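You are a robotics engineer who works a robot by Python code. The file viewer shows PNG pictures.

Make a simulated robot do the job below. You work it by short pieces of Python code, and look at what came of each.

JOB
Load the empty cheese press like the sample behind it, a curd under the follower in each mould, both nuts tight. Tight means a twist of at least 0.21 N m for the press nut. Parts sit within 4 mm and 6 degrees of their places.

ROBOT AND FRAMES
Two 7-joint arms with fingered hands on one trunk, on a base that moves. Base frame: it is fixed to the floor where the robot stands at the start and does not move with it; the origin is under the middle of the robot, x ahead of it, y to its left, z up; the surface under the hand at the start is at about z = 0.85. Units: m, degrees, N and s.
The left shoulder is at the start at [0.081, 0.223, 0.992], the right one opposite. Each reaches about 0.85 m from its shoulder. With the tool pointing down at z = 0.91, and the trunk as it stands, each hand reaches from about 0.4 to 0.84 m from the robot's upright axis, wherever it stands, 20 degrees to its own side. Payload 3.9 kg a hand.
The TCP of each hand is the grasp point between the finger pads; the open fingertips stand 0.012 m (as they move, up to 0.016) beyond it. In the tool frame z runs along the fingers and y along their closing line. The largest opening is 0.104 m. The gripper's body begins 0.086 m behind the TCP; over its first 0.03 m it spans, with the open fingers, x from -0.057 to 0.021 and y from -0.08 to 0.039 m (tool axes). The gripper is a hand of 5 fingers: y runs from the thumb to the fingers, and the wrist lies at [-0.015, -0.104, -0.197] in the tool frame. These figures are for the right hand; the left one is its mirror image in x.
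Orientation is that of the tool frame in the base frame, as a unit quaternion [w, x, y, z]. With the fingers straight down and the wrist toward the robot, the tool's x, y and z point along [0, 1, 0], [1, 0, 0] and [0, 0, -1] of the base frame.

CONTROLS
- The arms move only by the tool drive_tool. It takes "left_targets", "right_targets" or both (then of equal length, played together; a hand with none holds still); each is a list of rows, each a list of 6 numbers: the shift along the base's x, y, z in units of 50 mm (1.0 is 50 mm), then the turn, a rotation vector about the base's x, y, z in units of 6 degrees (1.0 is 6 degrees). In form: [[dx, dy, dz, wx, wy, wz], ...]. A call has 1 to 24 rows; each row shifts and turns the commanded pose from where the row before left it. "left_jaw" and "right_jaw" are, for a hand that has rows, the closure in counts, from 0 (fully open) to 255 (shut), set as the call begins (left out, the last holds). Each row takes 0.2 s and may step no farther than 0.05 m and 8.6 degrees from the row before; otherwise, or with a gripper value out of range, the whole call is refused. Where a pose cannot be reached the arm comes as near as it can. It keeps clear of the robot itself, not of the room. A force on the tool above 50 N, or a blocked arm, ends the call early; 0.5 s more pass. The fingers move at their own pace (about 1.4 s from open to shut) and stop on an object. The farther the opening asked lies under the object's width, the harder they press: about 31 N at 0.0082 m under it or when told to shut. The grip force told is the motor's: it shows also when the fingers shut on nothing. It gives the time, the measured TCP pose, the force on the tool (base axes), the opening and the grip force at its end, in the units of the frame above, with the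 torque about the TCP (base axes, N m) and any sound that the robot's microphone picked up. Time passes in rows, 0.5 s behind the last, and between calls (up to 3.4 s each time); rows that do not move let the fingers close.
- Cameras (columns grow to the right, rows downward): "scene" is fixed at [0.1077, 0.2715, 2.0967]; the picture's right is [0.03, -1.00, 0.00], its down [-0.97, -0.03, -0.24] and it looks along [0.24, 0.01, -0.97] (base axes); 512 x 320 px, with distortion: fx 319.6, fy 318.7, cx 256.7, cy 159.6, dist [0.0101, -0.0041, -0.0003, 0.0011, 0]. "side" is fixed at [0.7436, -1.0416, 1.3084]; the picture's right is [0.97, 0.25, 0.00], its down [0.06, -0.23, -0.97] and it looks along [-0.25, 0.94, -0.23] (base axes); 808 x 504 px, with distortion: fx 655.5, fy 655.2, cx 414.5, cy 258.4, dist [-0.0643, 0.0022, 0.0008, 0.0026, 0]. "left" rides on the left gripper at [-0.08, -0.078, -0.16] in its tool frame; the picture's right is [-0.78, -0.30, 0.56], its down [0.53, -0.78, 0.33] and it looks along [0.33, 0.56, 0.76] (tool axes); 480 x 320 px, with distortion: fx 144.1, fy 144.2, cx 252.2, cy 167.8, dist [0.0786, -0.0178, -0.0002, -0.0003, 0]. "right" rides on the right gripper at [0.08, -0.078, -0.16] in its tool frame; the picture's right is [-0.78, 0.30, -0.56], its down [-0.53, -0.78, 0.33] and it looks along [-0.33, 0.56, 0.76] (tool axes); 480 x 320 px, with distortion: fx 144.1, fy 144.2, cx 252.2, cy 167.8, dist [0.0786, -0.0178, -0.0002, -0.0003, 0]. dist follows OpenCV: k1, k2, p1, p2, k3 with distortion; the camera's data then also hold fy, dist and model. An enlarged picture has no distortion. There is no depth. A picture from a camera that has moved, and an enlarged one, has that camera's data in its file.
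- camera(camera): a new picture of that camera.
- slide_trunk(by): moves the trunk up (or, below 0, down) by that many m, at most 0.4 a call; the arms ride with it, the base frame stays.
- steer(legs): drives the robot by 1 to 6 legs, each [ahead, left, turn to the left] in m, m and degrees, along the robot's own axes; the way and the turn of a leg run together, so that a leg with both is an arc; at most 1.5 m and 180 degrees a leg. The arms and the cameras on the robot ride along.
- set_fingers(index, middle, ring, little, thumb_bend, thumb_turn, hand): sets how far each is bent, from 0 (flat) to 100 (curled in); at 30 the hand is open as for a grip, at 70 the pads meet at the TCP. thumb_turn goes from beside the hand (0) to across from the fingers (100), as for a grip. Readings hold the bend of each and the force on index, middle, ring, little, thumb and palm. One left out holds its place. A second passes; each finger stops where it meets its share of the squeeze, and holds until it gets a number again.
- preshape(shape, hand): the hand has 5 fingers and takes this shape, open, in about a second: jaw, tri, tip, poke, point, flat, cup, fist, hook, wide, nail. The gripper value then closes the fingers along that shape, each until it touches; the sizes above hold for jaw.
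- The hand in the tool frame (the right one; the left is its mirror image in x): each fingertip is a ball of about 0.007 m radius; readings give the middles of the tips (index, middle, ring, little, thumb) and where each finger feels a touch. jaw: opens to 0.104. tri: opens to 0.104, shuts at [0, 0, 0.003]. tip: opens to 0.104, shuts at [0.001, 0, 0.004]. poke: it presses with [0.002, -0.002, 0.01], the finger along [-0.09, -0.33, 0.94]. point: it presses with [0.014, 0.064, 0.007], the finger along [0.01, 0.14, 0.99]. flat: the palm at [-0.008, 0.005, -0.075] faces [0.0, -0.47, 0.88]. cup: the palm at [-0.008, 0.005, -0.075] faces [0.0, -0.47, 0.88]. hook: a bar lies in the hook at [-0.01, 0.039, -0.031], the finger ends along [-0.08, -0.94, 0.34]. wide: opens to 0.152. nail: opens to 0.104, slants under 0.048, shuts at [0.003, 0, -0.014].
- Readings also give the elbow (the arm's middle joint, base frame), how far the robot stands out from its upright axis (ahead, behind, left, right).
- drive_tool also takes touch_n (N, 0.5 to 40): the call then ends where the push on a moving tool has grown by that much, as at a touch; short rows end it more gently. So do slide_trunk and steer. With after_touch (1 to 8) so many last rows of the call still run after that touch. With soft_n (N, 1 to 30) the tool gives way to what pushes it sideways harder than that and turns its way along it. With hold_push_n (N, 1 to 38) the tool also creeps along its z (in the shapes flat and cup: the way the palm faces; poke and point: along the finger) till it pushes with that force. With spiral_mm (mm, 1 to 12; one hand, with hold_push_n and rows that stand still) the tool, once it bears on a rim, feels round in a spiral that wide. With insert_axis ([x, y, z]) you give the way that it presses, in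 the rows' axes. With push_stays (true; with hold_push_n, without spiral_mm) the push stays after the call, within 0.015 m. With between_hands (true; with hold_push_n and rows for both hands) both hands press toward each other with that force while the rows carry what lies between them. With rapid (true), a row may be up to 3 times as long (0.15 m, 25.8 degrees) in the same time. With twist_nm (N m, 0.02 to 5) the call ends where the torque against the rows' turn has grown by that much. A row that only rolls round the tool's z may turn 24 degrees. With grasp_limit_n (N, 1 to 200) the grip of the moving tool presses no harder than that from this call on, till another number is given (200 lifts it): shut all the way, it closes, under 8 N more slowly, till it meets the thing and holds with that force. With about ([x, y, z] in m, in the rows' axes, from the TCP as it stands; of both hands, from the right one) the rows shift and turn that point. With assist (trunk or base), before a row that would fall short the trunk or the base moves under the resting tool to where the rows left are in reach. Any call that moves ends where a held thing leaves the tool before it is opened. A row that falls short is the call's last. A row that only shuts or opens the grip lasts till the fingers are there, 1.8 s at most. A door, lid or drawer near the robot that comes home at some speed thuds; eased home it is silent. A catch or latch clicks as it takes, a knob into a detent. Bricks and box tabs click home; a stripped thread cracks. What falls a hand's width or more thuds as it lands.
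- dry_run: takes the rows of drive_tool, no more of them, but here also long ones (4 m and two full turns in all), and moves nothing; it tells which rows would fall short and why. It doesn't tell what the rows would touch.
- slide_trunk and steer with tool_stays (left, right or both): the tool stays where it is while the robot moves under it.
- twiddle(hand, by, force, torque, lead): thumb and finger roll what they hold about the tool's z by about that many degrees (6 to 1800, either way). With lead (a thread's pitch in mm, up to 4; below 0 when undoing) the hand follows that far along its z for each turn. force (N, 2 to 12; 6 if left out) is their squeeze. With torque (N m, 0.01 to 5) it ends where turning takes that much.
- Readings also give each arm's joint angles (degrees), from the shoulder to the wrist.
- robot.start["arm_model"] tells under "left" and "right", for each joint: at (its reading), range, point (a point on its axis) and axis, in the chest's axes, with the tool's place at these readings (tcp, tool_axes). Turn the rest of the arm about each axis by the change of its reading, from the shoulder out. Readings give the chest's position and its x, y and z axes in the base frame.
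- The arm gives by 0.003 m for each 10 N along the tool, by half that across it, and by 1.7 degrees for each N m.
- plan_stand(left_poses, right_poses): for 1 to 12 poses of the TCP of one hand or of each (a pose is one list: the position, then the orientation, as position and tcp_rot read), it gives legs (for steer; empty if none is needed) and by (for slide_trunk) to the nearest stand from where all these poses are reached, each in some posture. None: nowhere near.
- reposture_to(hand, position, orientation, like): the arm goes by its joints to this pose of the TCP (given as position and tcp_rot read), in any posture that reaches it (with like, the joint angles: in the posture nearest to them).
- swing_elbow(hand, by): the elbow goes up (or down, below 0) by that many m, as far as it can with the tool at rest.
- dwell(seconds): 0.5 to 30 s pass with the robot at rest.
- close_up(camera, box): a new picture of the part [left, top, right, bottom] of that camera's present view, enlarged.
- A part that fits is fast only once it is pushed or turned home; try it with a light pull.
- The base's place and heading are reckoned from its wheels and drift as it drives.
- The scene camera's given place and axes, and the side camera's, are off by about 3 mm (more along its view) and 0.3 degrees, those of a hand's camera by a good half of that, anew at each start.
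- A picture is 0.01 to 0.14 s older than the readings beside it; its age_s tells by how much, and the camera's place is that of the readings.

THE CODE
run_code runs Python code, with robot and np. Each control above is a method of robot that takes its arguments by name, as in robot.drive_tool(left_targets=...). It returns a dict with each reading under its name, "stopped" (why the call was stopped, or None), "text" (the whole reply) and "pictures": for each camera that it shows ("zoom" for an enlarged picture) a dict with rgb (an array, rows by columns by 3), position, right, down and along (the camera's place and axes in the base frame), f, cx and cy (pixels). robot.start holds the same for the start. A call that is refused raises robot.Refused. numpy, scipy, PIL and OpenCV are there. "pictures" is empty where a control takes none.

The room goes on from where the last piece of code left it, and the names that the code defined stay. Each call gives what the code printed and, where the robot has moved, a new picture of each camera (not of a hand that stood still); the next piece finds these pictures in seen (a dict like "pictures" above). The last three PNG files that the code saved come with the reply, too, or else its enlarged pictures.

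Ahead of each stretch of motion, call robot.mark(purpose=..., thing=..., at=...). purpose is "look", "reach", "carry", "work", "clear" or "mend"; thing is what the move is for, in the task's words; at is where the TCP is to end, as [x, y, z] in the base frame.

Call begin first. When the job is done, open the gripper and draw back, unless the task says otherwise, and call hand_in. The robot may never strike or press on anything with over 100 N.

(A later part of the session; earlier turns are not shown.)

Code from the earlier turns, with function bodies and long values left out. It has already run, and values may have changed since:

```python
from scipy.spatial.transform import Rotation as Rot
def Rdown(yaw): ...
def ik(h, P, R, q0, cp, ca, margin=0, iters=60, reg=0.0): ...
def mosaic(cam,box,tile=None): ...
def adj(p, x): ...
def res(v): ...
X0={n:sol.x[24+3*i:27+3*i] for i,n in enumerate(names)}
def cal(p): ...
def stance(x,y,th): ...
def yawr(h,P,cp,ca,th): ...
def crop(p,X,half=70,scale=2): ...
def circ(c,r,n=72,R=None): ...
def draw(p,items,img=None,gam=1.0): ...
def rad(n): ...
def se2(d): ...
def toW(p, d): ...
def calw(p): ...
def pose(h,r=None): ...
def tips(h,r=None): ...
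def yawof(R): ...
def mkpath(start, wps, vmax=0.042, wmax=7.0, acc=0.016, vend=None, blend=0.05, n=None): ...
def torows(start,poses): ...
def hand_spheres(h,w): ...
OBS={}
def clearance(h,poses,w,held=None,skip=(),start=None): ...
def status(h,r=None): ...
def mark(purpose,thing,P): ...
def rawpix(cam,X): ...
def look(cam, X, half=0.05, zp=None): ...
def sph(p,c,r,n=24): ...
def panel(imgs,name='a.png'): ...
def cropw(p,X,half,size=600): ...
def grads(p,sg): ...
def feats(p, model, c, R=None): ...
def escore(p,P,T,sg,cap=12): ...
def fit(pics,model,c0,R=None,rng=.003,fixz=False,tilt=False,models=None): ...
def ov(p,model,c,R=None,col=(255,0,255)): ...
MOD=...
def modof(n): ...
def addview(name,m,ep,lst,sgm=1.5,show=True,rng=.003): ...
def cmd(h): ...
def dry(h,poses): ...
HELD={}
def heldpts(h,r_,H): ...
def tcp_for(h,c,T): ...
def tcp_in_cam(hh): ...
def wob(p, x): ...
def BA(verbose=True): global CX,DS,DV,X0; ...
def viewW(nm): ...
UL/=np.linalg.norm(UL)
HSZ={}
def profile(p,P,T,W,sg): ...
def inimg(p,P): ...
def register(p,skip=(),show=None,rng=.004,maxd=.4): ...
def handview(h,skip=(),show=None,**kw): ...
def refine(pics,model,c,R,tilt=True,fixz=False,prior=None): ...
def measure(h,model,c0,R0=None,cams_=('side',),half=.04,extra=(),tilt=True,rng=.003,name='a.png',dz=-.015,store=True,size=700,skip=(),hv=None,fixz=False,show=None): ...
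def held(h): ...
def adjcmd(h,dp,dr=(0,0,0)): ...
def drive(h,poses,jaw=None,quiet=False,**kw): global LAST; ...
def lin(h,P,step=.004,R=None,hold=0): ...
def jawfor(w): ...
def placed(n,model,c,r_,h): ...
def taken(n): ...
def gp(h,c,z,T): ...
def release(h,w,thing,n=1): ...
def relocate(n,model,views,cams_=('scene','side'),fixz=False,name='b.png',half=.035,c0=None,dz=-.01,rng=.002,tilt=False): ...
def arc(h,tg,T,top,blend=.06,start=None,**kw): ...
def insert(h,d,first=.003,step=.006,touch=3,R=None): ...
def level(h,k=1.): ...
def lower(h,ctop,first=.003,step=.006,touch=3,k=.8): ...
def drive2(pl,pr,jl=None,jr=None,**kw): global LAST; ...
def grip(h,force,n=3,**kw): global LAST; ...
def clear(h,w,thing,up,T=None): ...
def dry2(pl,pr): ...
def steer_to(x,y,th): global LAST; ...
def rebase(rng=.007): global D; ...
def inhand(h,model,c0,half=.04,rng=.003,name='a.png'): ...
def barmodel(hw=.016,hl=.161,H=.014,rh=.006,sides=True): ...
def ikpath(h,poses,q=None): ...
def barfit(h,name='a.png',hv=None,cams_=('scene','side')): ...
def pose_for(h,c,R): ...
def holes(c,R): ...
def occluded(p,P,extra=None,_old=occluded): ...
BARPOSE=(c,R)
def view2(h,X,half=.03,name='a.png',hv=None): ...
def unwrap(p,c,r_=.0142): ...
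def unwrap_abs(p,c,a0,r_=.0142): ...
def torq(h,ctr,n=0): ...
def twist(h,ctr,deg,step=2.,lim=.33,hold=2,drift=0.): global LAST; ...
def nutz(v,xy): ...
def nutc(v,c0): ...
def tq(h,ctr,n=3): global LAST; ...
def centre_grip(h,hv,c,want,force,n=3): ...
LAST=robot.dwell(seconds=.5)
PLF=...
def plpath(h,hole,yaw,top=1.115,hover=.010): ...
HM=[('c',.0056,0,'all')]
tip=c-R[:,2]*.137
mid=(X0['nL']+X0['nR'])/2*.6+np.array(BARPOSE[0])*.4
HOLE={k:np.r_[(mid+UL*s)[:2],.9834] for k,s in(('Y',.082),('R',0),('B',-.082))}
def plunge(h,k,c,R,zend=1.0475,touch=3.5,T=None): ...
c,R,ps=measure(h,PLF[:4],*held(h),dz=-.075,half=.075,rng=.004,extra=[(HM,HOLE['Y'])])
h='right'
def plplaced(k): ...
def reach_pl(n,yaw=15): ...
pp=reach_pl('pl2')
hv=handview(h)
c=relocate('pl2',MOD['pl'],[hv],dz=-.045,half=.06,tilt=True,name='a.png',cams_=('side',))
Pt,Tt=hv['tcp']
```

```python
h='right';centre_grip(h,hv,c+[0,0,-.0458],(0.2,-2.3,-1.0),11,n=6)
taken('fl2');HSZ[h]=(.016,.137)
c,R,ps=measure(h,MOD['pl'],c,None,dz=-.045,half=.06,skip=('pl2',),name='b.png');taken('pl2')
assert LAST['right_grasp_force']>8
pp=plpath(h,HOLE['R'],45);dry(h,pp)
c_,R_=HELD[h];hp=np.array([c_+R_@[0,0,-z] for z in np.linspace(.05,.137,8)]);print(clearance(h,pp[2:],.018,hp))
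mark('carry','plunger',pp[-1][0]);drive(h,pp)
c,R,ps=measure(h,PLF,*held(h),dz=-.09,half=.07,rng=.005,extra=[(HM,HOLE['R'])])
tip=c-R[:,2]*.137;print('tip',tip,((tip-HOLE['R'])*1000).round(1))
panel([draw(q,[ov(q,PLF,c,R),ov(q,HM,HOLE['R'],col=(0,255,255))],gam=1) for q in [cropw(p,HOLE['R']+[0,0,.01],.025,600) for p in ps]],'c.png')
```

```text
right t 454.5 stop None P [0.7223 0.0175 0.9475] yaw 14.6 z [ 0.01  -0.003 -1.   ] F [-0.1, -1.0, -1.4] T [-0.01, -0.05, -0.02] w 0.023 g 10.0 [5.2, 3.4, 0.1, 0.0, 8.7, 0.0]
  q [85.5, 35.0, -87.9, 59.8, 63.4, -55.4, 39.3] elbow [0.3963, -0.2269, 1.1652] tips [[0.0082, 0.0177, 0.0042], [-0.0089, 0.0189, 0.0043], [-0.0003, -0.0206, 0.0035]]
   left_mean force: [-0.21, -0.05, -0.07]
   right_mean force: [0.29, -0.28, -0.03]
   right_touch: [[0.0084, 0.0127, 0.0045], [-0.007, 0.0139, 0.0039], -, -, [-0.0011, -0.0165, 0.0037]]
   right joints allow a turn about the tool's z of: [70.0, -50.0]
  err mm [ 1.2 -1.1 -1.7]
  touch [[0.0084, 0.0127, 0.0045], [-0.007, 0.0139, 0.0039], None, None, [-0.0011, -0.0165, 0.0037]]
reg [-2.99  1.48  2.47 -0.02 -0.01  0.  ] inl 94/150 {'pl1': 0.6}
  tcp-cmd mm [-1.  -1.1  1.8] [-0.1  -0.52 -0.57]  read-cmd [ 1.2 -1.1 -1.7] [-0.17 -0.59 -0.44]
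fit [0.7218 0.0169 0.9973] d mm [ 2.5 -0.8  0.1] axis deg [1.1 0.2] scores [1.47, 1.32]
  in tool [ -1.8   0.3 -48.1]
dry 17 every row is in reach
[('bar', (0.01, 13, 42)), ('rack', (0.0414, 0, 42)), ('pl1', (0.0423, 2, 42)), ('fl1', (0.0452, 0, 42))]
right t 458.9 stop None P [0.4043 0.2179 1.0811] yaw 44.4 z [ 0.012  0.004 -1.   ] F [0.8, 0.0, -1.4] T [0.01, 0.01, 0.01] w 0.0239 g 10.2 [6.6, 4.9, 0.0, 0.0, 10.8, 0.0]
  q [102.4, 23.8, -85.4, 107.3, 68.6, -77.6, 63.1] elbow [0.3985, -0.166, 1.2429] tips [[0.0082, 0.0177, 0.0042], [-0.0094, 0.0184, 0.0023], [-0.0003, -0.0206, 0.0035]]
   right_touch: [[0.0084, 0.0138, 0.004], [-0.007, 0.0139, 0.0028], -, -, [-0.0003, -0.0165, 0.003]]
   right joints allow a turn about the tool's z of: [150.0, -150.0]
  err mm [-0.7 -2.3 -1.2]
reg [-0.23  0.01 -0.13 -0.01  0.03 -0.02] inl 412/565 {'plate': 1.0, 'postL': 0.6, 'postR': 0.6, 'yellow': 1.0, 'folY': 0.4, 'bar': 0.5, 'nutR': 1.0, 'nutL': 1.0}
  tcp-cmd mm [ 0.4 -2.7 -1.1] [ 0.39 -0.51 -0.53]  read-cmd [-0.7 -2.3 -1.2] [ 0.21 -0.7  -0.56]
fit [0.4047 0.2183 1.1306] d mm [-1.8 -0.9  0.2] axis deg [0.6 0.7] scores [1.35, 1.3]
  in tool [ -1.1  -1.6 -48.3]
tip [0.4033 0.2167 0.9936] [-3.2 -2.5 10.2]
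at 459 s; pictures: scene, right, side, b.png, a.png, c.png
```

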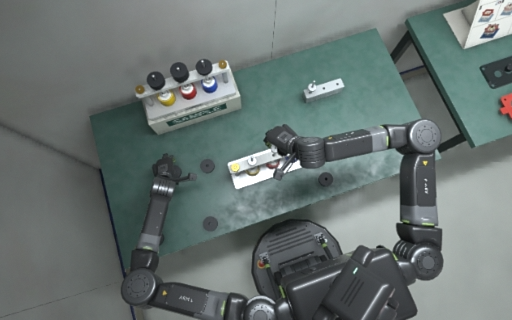

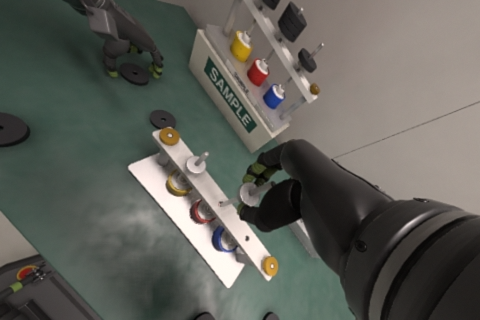

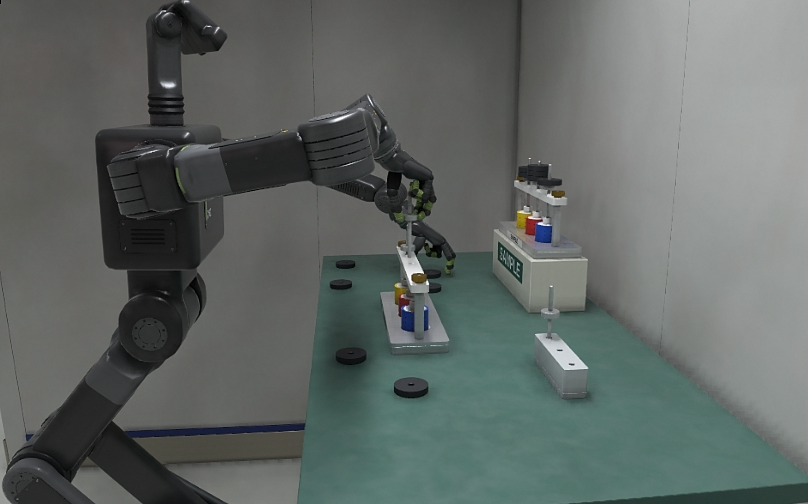

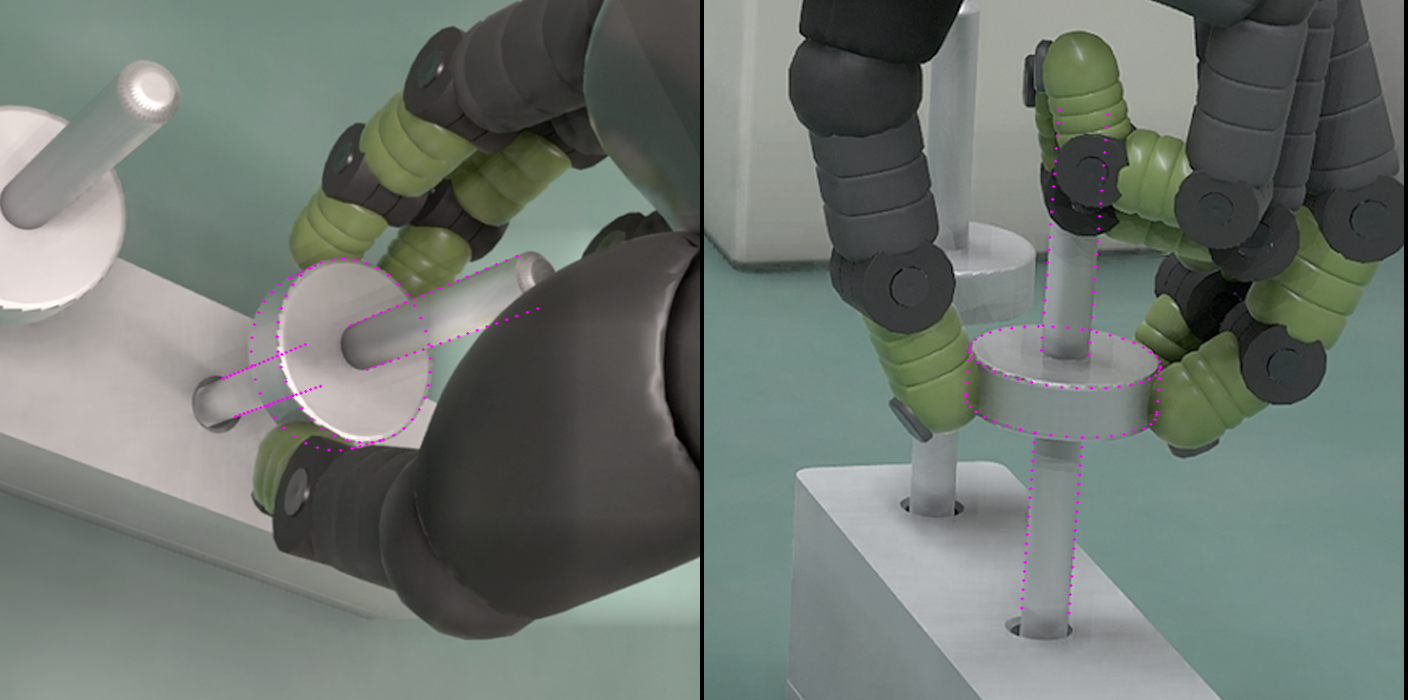

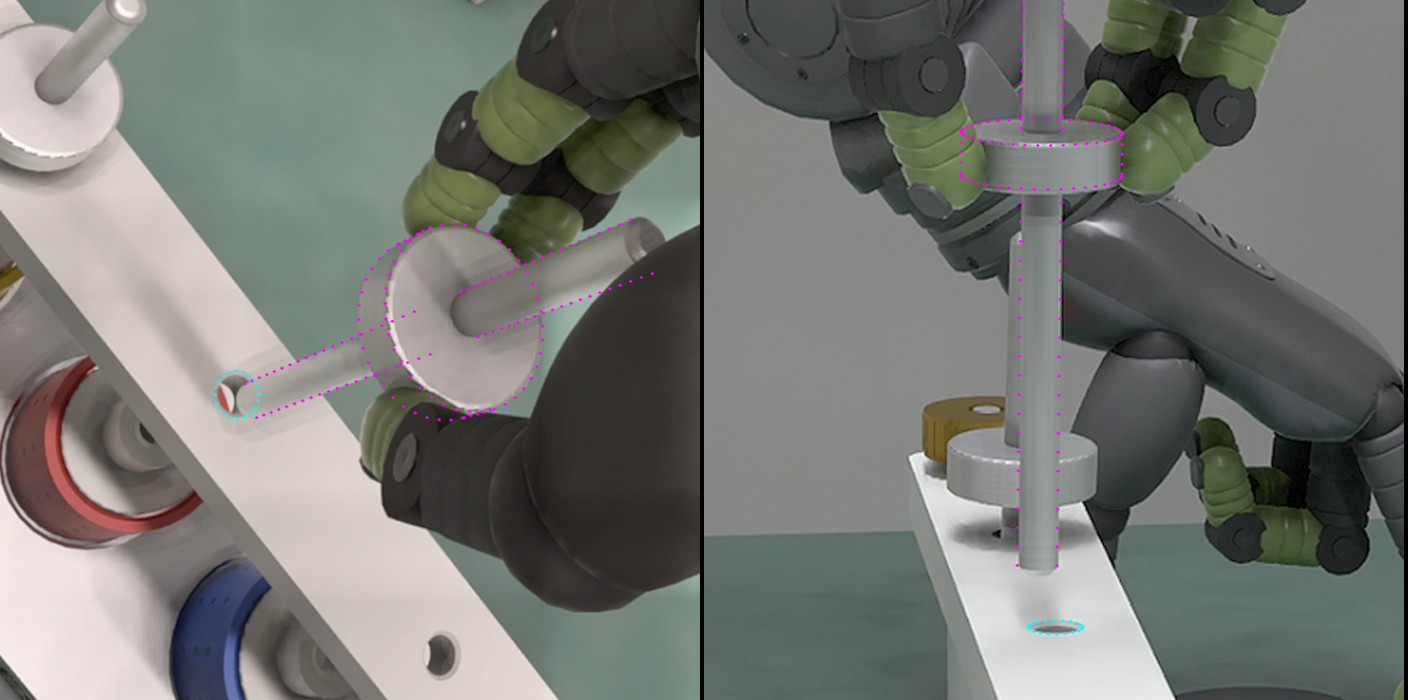

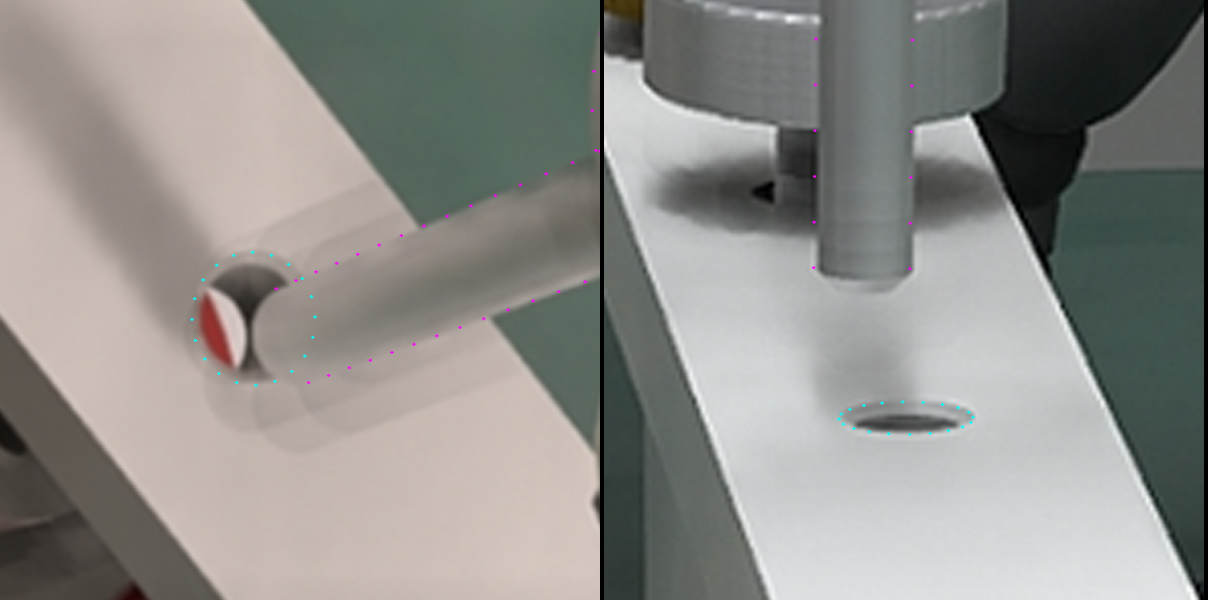

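```python
h='right';plunge(h,'R',c,R,T=level(h,.8))
c,R,ps=measure(h,PLF[:4],*held(h),dz=-.075,half=.075,rng=.004,extra=[(HM,HOLE['R'])])
```

```text
right t 463.4 stop stopped in row 18 (right hand): the force on the tool changed by as much as was asked; the commanded pose now lies on the row's line, as far along as the tool got P [0.4076 0.2198 0.9985] yaw 44.6 z [ 0.021  0.013 -1.   ] F [-2.6, -0.8, 2.1] T [-0.01, 0.03, 0.0] w 0.0241 g 11.1 [6.2, 4.3, 0.0, 0.1, 11.8, 0.0]
  q [94.5, 24.1, -91.4, 109.0, 57.1, -72.1, 67.5] elbow [0.4029, -0.1666, 1.1994] tips [[0.009, 0.0171, 0.0048], [-0.0094, 0.0184, 0.0023], [0.0002, -0.0222, 0.0029]]
   right_touch: [[0.0076, 0.0126, 0.0034], [-0.0074, 0.014, 0.0028], -, -, [-0.0009, -0.016, 0.0033]]
   right joints allow a turn about the tool's z of: [150.0, -200.0]
   stopped in row 18 (right hand): the force on the tool changed by as much as was asked; the commanded pose now lies on the row's line, as far along as the tool got
  err mm [ 0.3 -1.9 -0.7]
reg [-1.23  0.28 -0.77  0.07  0.02  0.08] inl 488/678 {'plate': 0.9, 'postL': 0.6, 'postR': 0.6, 'blue': 1.0, 'yellow': 1.0, 'folY': 0.4, 'bar': 0.5, 'nutR': 1.0, 'nutL': 1.0}
  tcp-cmd mm [ 1.2 -1.8  0.4] [ 0.3  -0.45 -0.54]  read-cmd [ 0.3 -1.9 -0.7] [ 0.22 -0.72 -0.45]
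fit [0.4091 0.2193 1.0494] d mm [ 2.5 -0.1  1.9] axis deg [ 2.4 -0.2] scores [1.7, 1.11]
  in tool [ -3.    0.2 -50.2]
at 463 s; pictures: scene, right, side, a.png
```

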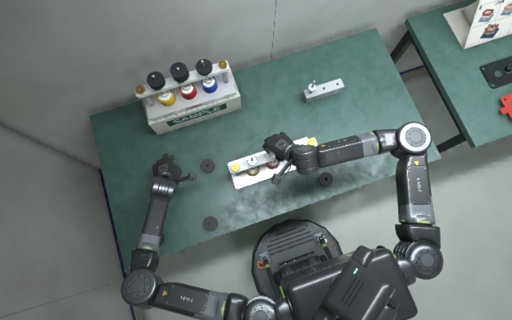

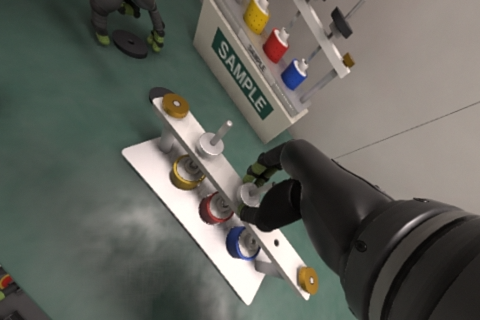

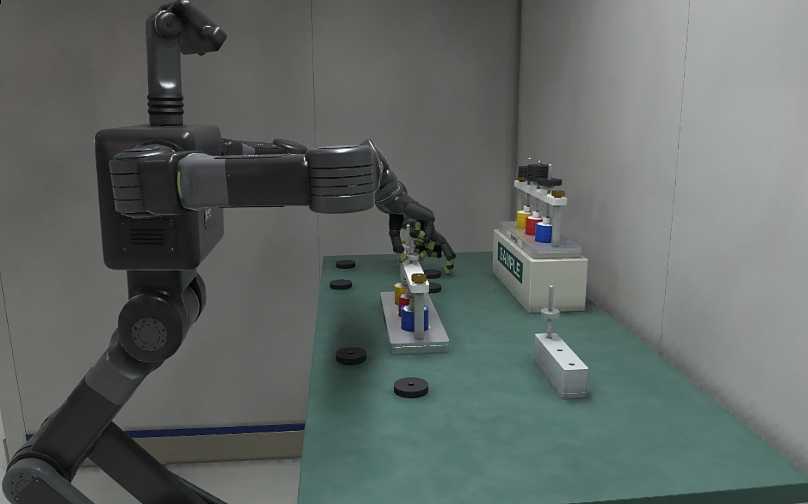

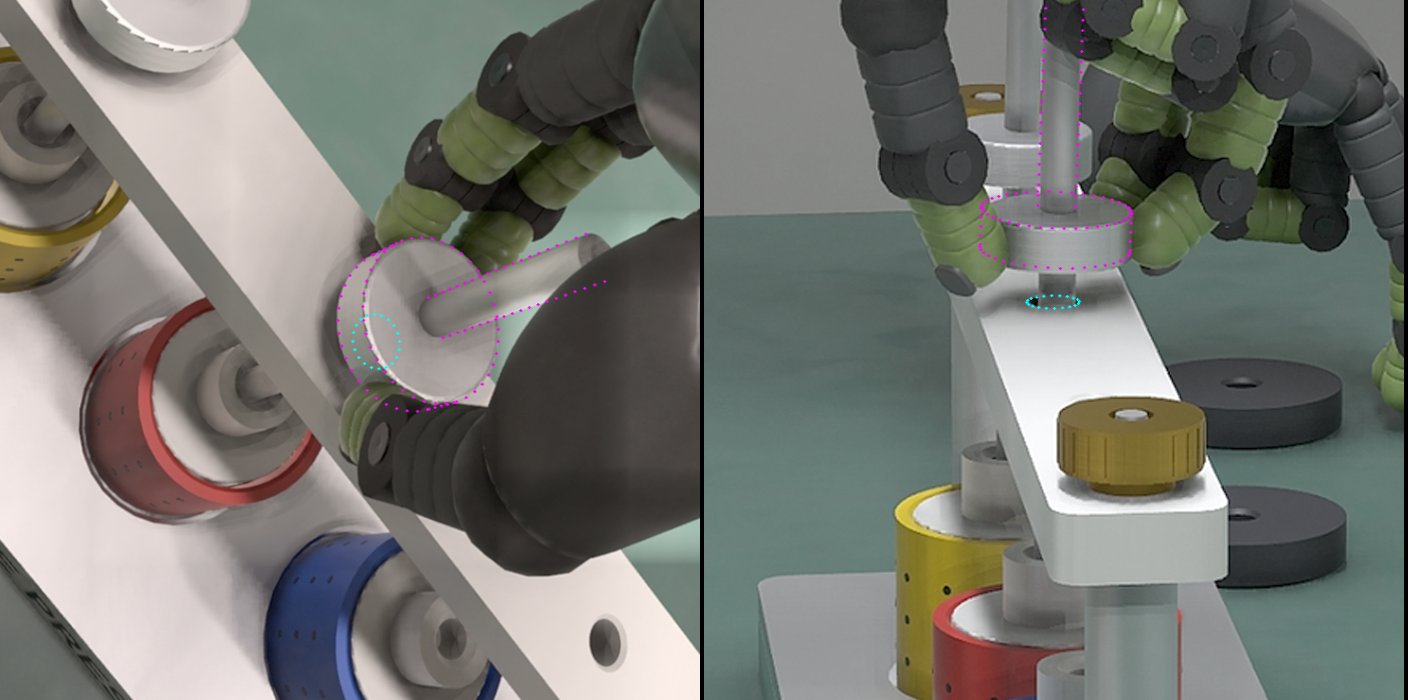

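```python
h='right';plplaced('R');pp=reach_pl('pl1');dry(h,pp)
release(h,.052,'plunger',n=1)
mark('reach','plunger',pp[-1][0]);drive(h,pp)
hv=handview(h);c=relocate('pl1',MOD['pl'],[hv],dz=-.045,half=.06,tilt=True,name='a.png',cams_=('side',))
Pt,Tt=hv['tcp'];print('flange in tool',(Tt.T@(c+[0,0,-.0458]-Pt)*1000).round(1))
```

```text
[('flR', (-0.0014, 0, 0)), ('bar', (0.0053, 0, 0)), ('rodR', (0.0078, 0, 1)), ('pl1', (0.0081, 12, 1))]
dry 15 every row is in reach
opened 0.0504 [0.0, 0.0, 0.1, 0.1, 0.0, 0.0] [0.8, -0.6, -0.5] []
right t 468.6 stop None P [0.6983 0.0728 0.949 ] yaw 14.7 z [ 0.01  -0.003 -1.   ] F [0.0, -0.3, 0.1] T [0.0, 0.0, -0.03] w 0.0504 g 0.0 [0.0, 0.0, 0.1, 0.1, 0.1, 0.0]
  q [87.7, 30.0, -90.1, 62.2, 61.1, -58.4, 47.0] elbow [0.4007, -0.196, 1.166] tips [[0.0087, 0.0323, 0.0045], [-0.009, 0.0329, 0.0039], [0.0003, -0.0341, 0.0025]]
   right joints allow a turn about the tool's z of: [60.0, -60.0]
  err mm [-0.6 -2.9 -1.1]
reg [-1.74  0.67  2.49  0.02 -0.04  0.  ] inl 90/129 {'pl1': 0.7}
  tcp-cmd mm [-1.3 -1.5  3.1] [ 0.01 -0.52 -0.22]  read-cmd [-0.6 -2.9 -1.1] [-0.17 -0.59 -0.28]
pl1 at [0.6978 0.0735 0.997 ] d mm [ 0.4 -0.2  0.1] axis [ 0.3 -0.2] [1.48, 1.29]
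flange in tool [-0.7 -0.   2. ]
at 469 s; pictures: scene, right, side, a.png
```

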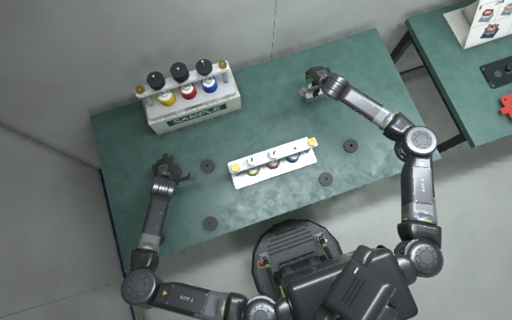

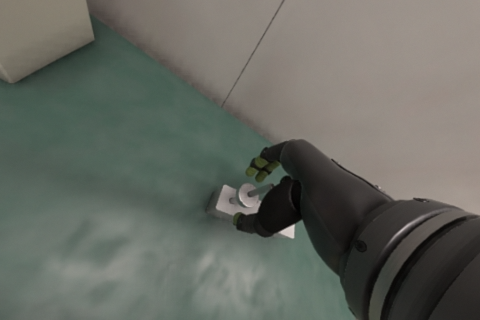

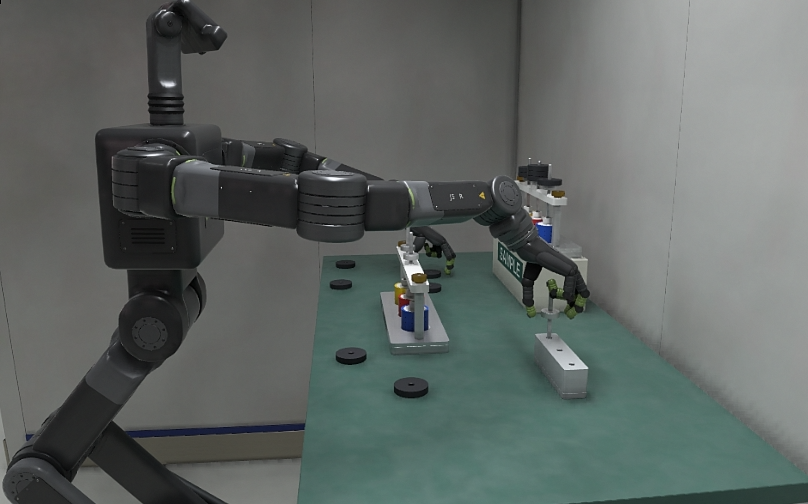

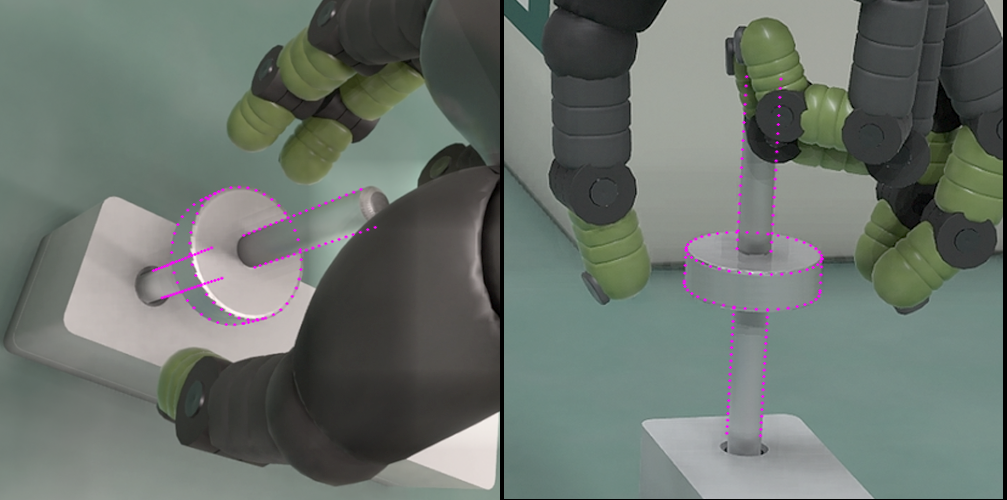

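```python
h='right';centre_grip(h,hv,c+[0,0,-.0458],(-.75,-1.1,.9),11,n=6)
taken('fl1');HSZ[h]=(.016,.137)
c,R,ps=measure(h,MOD['pl'],c,None,dz=-.045,half=.06,name='b.png');taken('pl1')
assert LAST['right_grasp_force']>8
HELD[h]=(HELD[h][0]+[0,-.002,0],HELD[h][1])
pp=plpath(h,HOLE['B'],35,top=1.11);dry(h,pp)
c_,R_=HELD[h];hp=np.array([c_+R_@[0,0,-z] for z in np.linspace(.05,.137,8)]);print(clearance(h,pp[2:],.018,hp))
mark('carry','plunger',pp[-1][0]);drive(h,pp)
c,R,ps=measure(h,PLF,*held(h),dz=-.09,half=.07,rng=.005,extra=[(HM,HOLE['B'])])
tip=c-R[:,2]*.137;print('tip',tip,((tip-HOLE['B'])*1000).round(1))
panel([draw(q,[ov(q,PLF,c,R),ov(q,HM,HOLE['B'],col=(0,255,255))],gam=1) for q in [cropw(p,HOLE['B']+[0,0,.01],.025,600) for p in ps]],'c.png')
```

```text
right t 470.3 stop None P [0.6998 0.0742 0.9478] yaw 14.7 z [ 0.01  -0.003 -1.   ] F [-0.2, -1.2, 1.0] T [-0.02, -0.02, 0.01] w 0.0234 g 9.9 [5.7, 3.8, 0.0, 0.0, 9.6, 0.0]
  q [87.5, 29.8, -90.1, 61.6, 61.2, -58.2, 46.6] elbow [0.4013, -0.1957, 1.1683] tips [[0.0092, 0.0176, 0.0042], [-0.0084, 0.019, 0.0038], [-0.0011, -0.0208, 0.0026]]
   left_mean force: [-0.14, 0.15, -0.12]
   right_mean force: [0.1, 0.01, -0.22]
   right_touch: [[0.0069, 0.0124, 0.0039], [-0.007, 0.0146, 0.004], -, -, [-0.0013, -0.0165, 0.0031]]
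   right joints allow a turn about the tool's z of: [60.0, -60.0]
  err mm [-0.1 -1.8 -1.2]
  touch [[0.0069, 0.0124, 0.0039], [-0.007, 0.0146, 0.004], None, None, [-0.0013, -0.0165, 0.0031]]
reg [-3.02  0.45  0.58 -0.01 -3.57  0.  ] inl 67/93 {'pl1': 0.7}
  tcp-cmd mm [-1.7 -2.2 -0.2] [ 0.02 -4.04 -0.29]  read-cmd [-0.1 -1.8 -1.2] [-0.17 -0.59 -0.28]
fit [0.6978 0.0734 0.9966] d mm [ 0.  -0.  -0.4] axis deg [-0.5  0.1] scores [1.49, 0.73]
  in tool [ -1.9  -2.7 -47.6]
dry 14 every row is in reach
[('bar', (0.01, 10, 42)), ('rack', (0.0423, 0, 42)), ('nutR', (0.0436, 7, 42)), ('postR', (0.0526, 7, 42))]
right t 473.5 stop None P [0.4383 0.1458 1.0826] yaw 34.5 z [ 0.005 -0.003 -1.   ] F [0.4, 0.2, -1.8] T [0.0, 0.05, 0.01] w 0.0218 g 11.0 [6.5, 4.9, 0.1, 0.0, 10.5, 0.0]
  q [104.8, 34.7, -86.2, 112.7, 70.0, -80.7, 66.4] elbow [0.3935, -0.2263, 1.245] tips [[0.0092, 0.0176, 0.0042], [-0.0081, 0.0187, 0.0034], [0.0, -0.0207, 0.003]]
   right_touch: [[0.0079, 0.0128, 0.0037], [-0.006, 0.0143, 0.003], -, -, [-0.0003, -0.0154, 0.003]]
   right joints allow a turn about the tool's z of: [150.0, -200.0]
  err mm [-0.3 -1.1 -0.2]
reg [-1.33  0.21 -0.73  0.11 -0.09 -0.05] inl 357/501 {'plate': 1.0, 'postL': 0.6, 'red': 0.9, 'yellow': 1.0, 'folR': 0.5, 'folY': 0.4, 'bar': 0.5, 'nutL': 1.0}
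  tcp-cmd mm [ 0.8 -2.4  1.2] [-0.1  -0.35 -0.39]  read-cmd [-0.3 -1.1 -0.2] [-0.16 -0.31 -0.45]
fit [0.4393 0.1457 1.1324] d mm [3.4 3.1 2. ] axis deg [0.4 1. ] scores [1.15, 1.53]
  in tool [ -1.4  -0.1 -49.6]
tip [0.4384 0.1434 0.9954] [ 2.5  0.8 12. ]
at 474 s; pictures: scene, right, side, b.png, a.png, c.png
```

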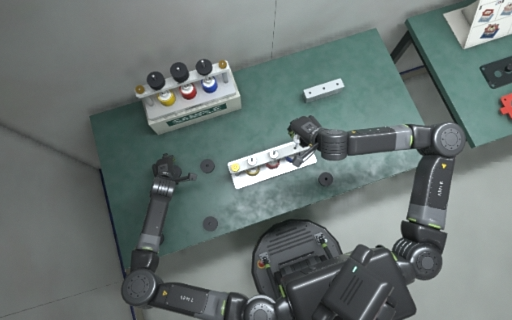

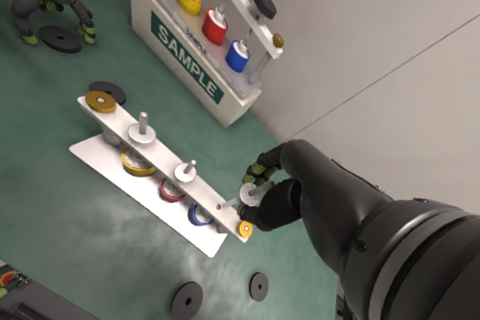

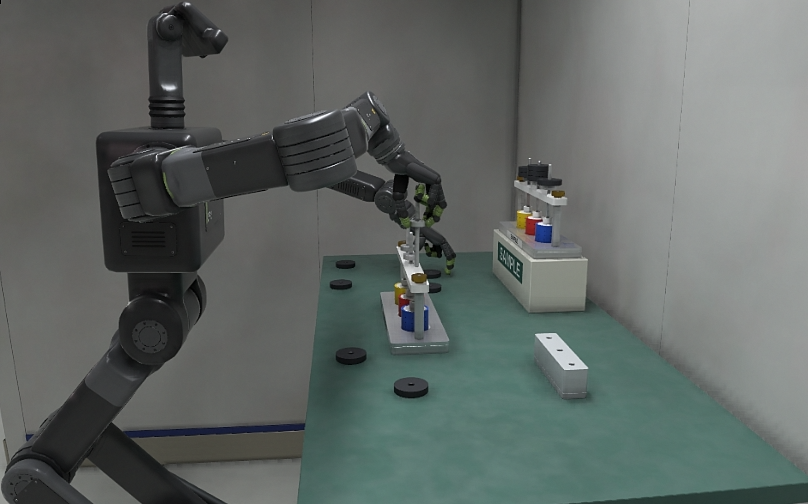

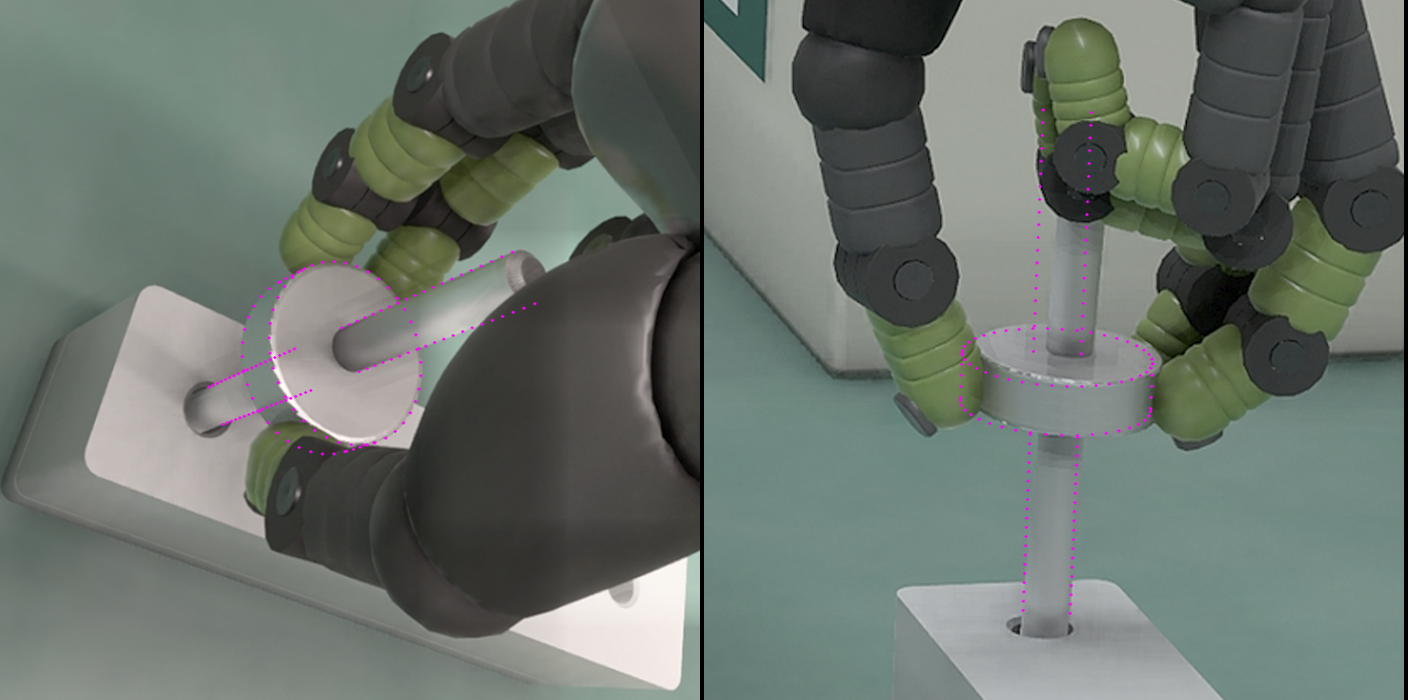

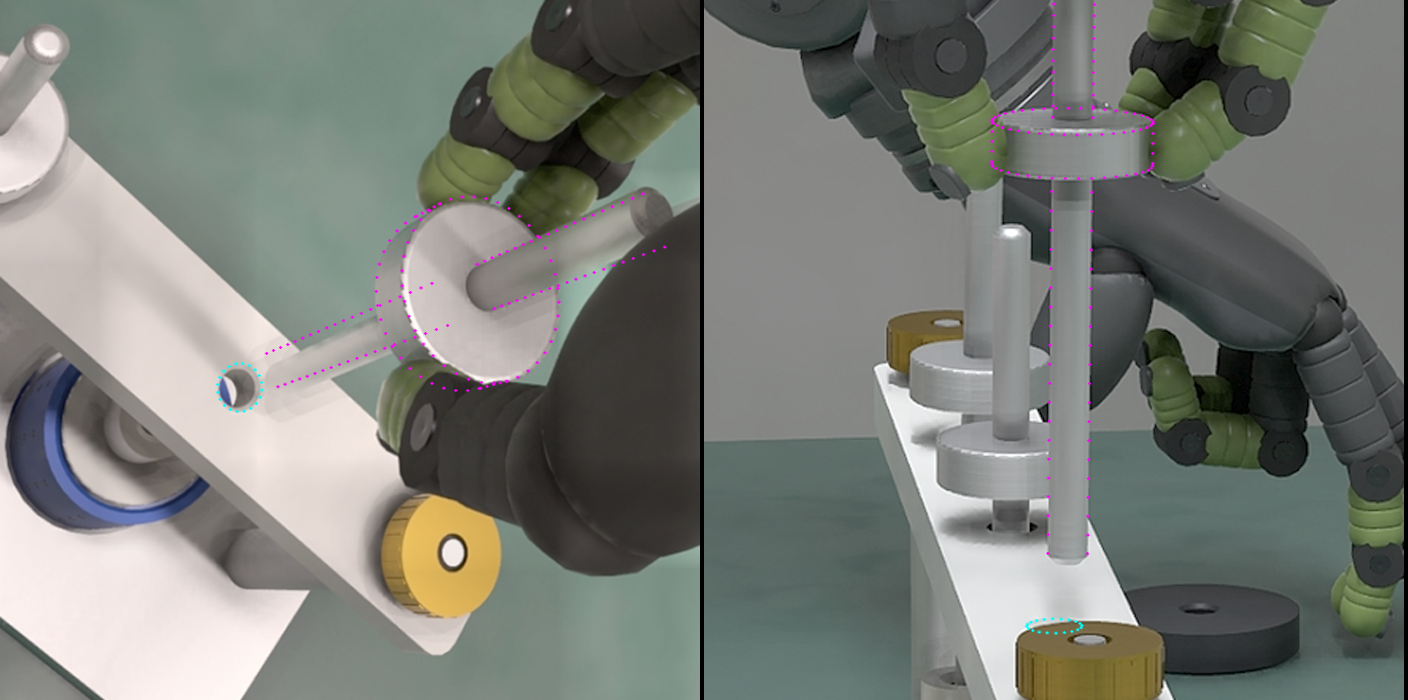

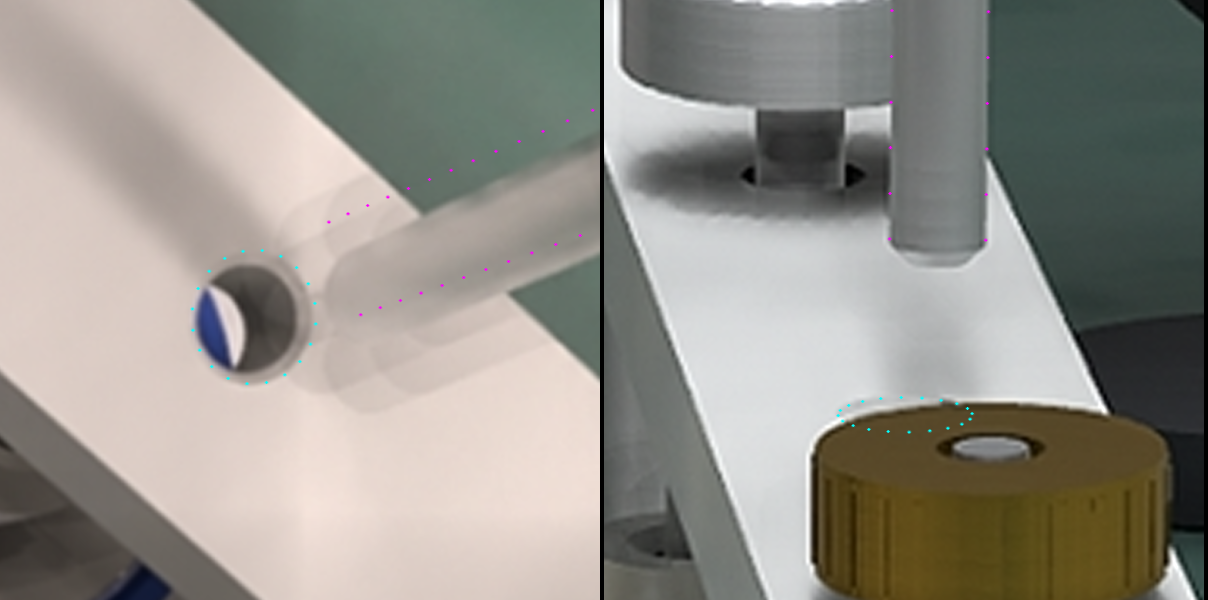

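```python
def refit_pl(ps,c,R,model=PLF):
    fl=c-R[:,2]*.05;best=[]
    for ax in (-1,0,1):
        for ay in (-3,-1.5,0,1.5,3):
            R1=Rot.from_rotvec(np.radians([-ay,ax,0])).as_matrix()@R;c1=fl+R1[:,2]*.05
            c2,R2=refine(ps,model,c1,R1,True,False)
            best.append((sum(float(escore(p,*feats(p,model,c2,R2),1.6)) for p in ps),c2,R2))
    best.sort(key=lambda x:-x[0])
    for s,c2,R2 in best[:4]:print(round(s,2),c2,np.degrees(R2[:2,2]).round(1))
    return best[0][1:]
c,R=refit_pl(ps,c,R)
P,T=cmd(h);HELD[h]=(T.T@(c-P),T.T@R)
tip=c-R[:,2]*.137;print('tip',tip,((tip-HOLE['B'])*1000).round(1))
panel([draw(q,[ov(q,PLF,c,R),ov(q,HM,HOLE['B'],col=(0,255,255))],gam=1) for q in [cropw(p,HOLE['B']+[0,0,.04],.06,800) for p in ps]],'c.png')
```

```text
2.89 [0.439  0.1467 1.1322] [-0.1  2.7]
2.88 [0.439  0.1467 1.1322] [-0.1  2.7]
2.88 [0.439  0.1467 1.1321] [-0.1  2.7]
2.86 [0.439  0.1467 1.132 ] [-0.1  2.7]
tip [0.4392 0.1404 0.9953] [ 3.3 -2.2 11.9]
at 474 s; pictures: c.png
```

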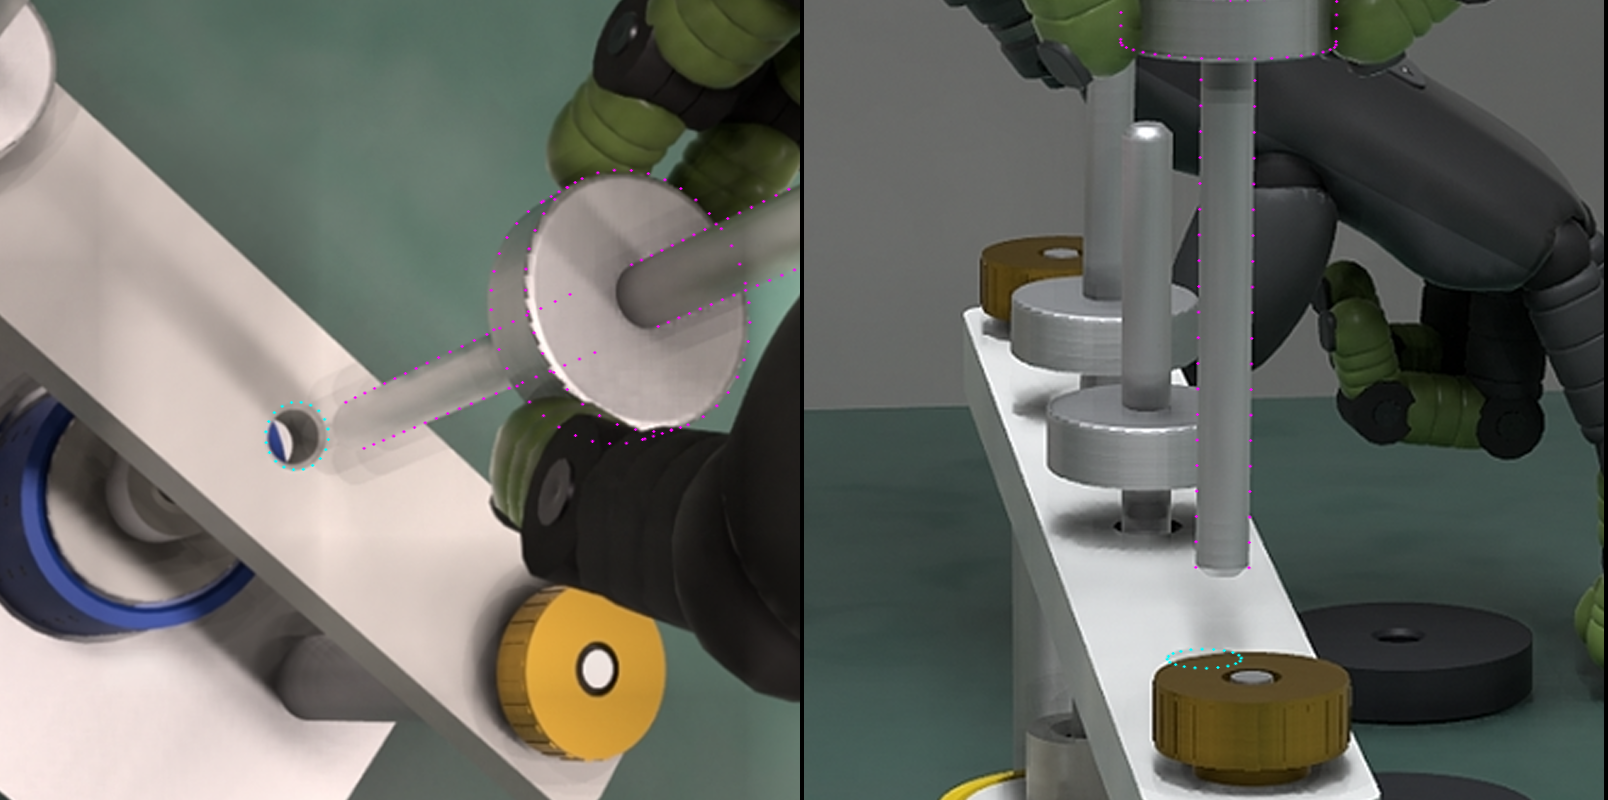

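```python
h='right';plunge(h,'B',c,R,T=level(h,.9))
c,R,ps=measure(h,PLF[:4],*held(h),dz=-.075,half=.075,rng=.004,extra=[(HM,HOLE['B'])])
```

```text
right t 478.1 stop stopped in row 18 (right hand): the force on the tool changed by as much as was asked; the commanded pose now lies on the row's line, as far along as the tool got P [0.4362 0.1464 0.9993] yaw 34.5 z [ 0.009  0.047 -0.999] F [0.0, 0.0, 0.7] T [-0.01, 0.0, 0.02] w 0.0229 g 11.4 [6.5, 4.6, 0.1, 0.1, 11.0, 0.0]
  q [95.9, 37.0, -91.6, 117.7, 56.7, -73.8, 73.2] elbow [0.3954, -0.2378, 1.1988] tips [[0.0086, 0.0167, 0.0041], [-0.0091, 0.0181, 0.0036], [-0.0015, -0.0208, 0.0031]]
   right_touch: [[0.008, 0.013, 0.0035], [-0.0074, 0.0139, 0.0031], -, -, [-0.0009, -0.0158, 0.0031]]
   right joints allow a turn about the tool's z of: [120.0, -210.0]
   stopped in row 18 (right hand): the force on the tool changed by as much as was asked; the commanded pose now lies on the row's line, as far along as the tool got
  err mm [0.8 1.3 1.2]
reg [-1.15 -0.51 -0.47  0.37 -0.08 -0.01] inl 458/644 {'plate': 0.9, 'postL': 0.7, 'w1': 0.9, 'red': 0.6, 'yellow': 0.9, 'folR': 0.6, 'folY': 0.4, 'bar': 0.6, 'nutL': 1.0}
  tcp-cmd mm [ 0.8 -1.8  0.7] [ 0.59 -0.54 -0.34]  read-cmd [ 0.8  1.3 -0.1] [ 0.32 -0.55 -0.46]
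fit [0.4372 0.1427 1.0489] d mm [ 1.3 -0.2  0.1] axis deg [ 1.2 -0.2] scores [1.81, 1.27]
  in tool [ -1.3   1.2 -49.6]
at 478 s; pictures: scene, right, side, a.png
```

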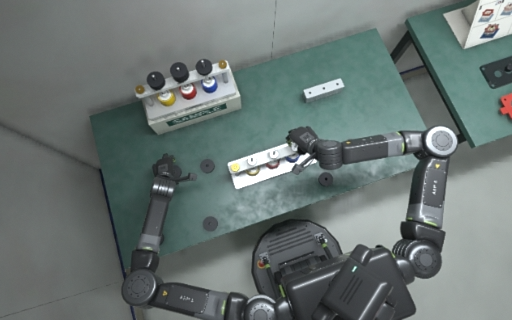

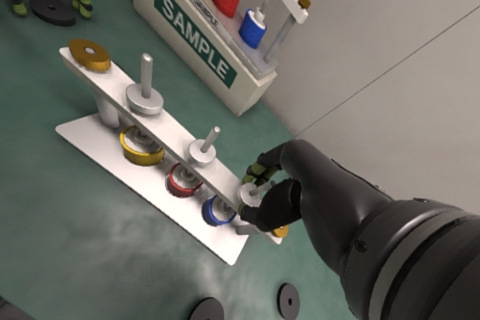

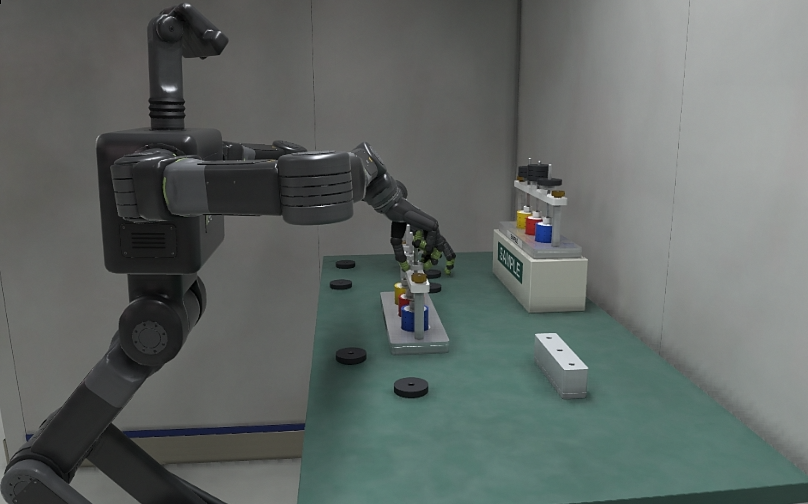

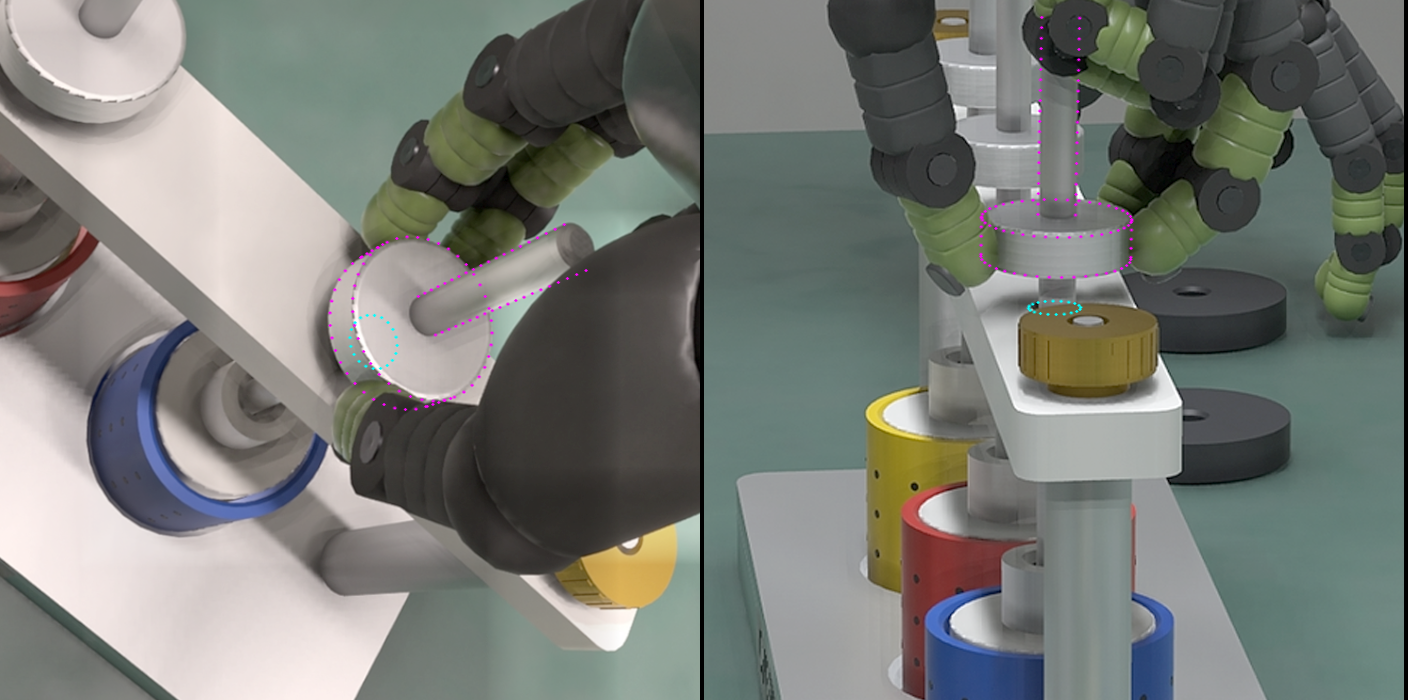

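```python
h='right';plplaced('B');P,T0=cmd(h)
T=Rdown(50);tg=gp(h,X0['w1'],.8665,T)
pp=mkpath((P,T0),[(np.r_[P[:2],1.095],T0),(np.r_[tg[:2],1.07],T),(tg,T)],blend=.06)
dry(h,pp);print(clearance(h,pp,.0375,skip=('w1','table','flB'),start=(P,T0)))
```

```text
dry 14 right hand would fall short: row 9 (row 9: joint 4 at its end (1 is at the shoulder); short by 0.03 m and 0.0 degrees; another posture of the arm reaches the last pose; with assist the robot looks for a place from which the rows are in reach)
right fingertips at the last pose, as now bent (base frame): [[0.356, 0.025, 0.862], [0.371, 0.015, 0.862], [0.368, -0.013, 0.931], [0.376, -0.022, 0.936], [0.339, -0.01, 0.863]]
[('rodB', (0.0129, 0, 15)), ('bar', (0.0143, 0, 0)), ('base', (0.0252, 13, 10)), ('nutR', (0.0372, 0, 14))]
at 478 s; pictures: scene, side
```

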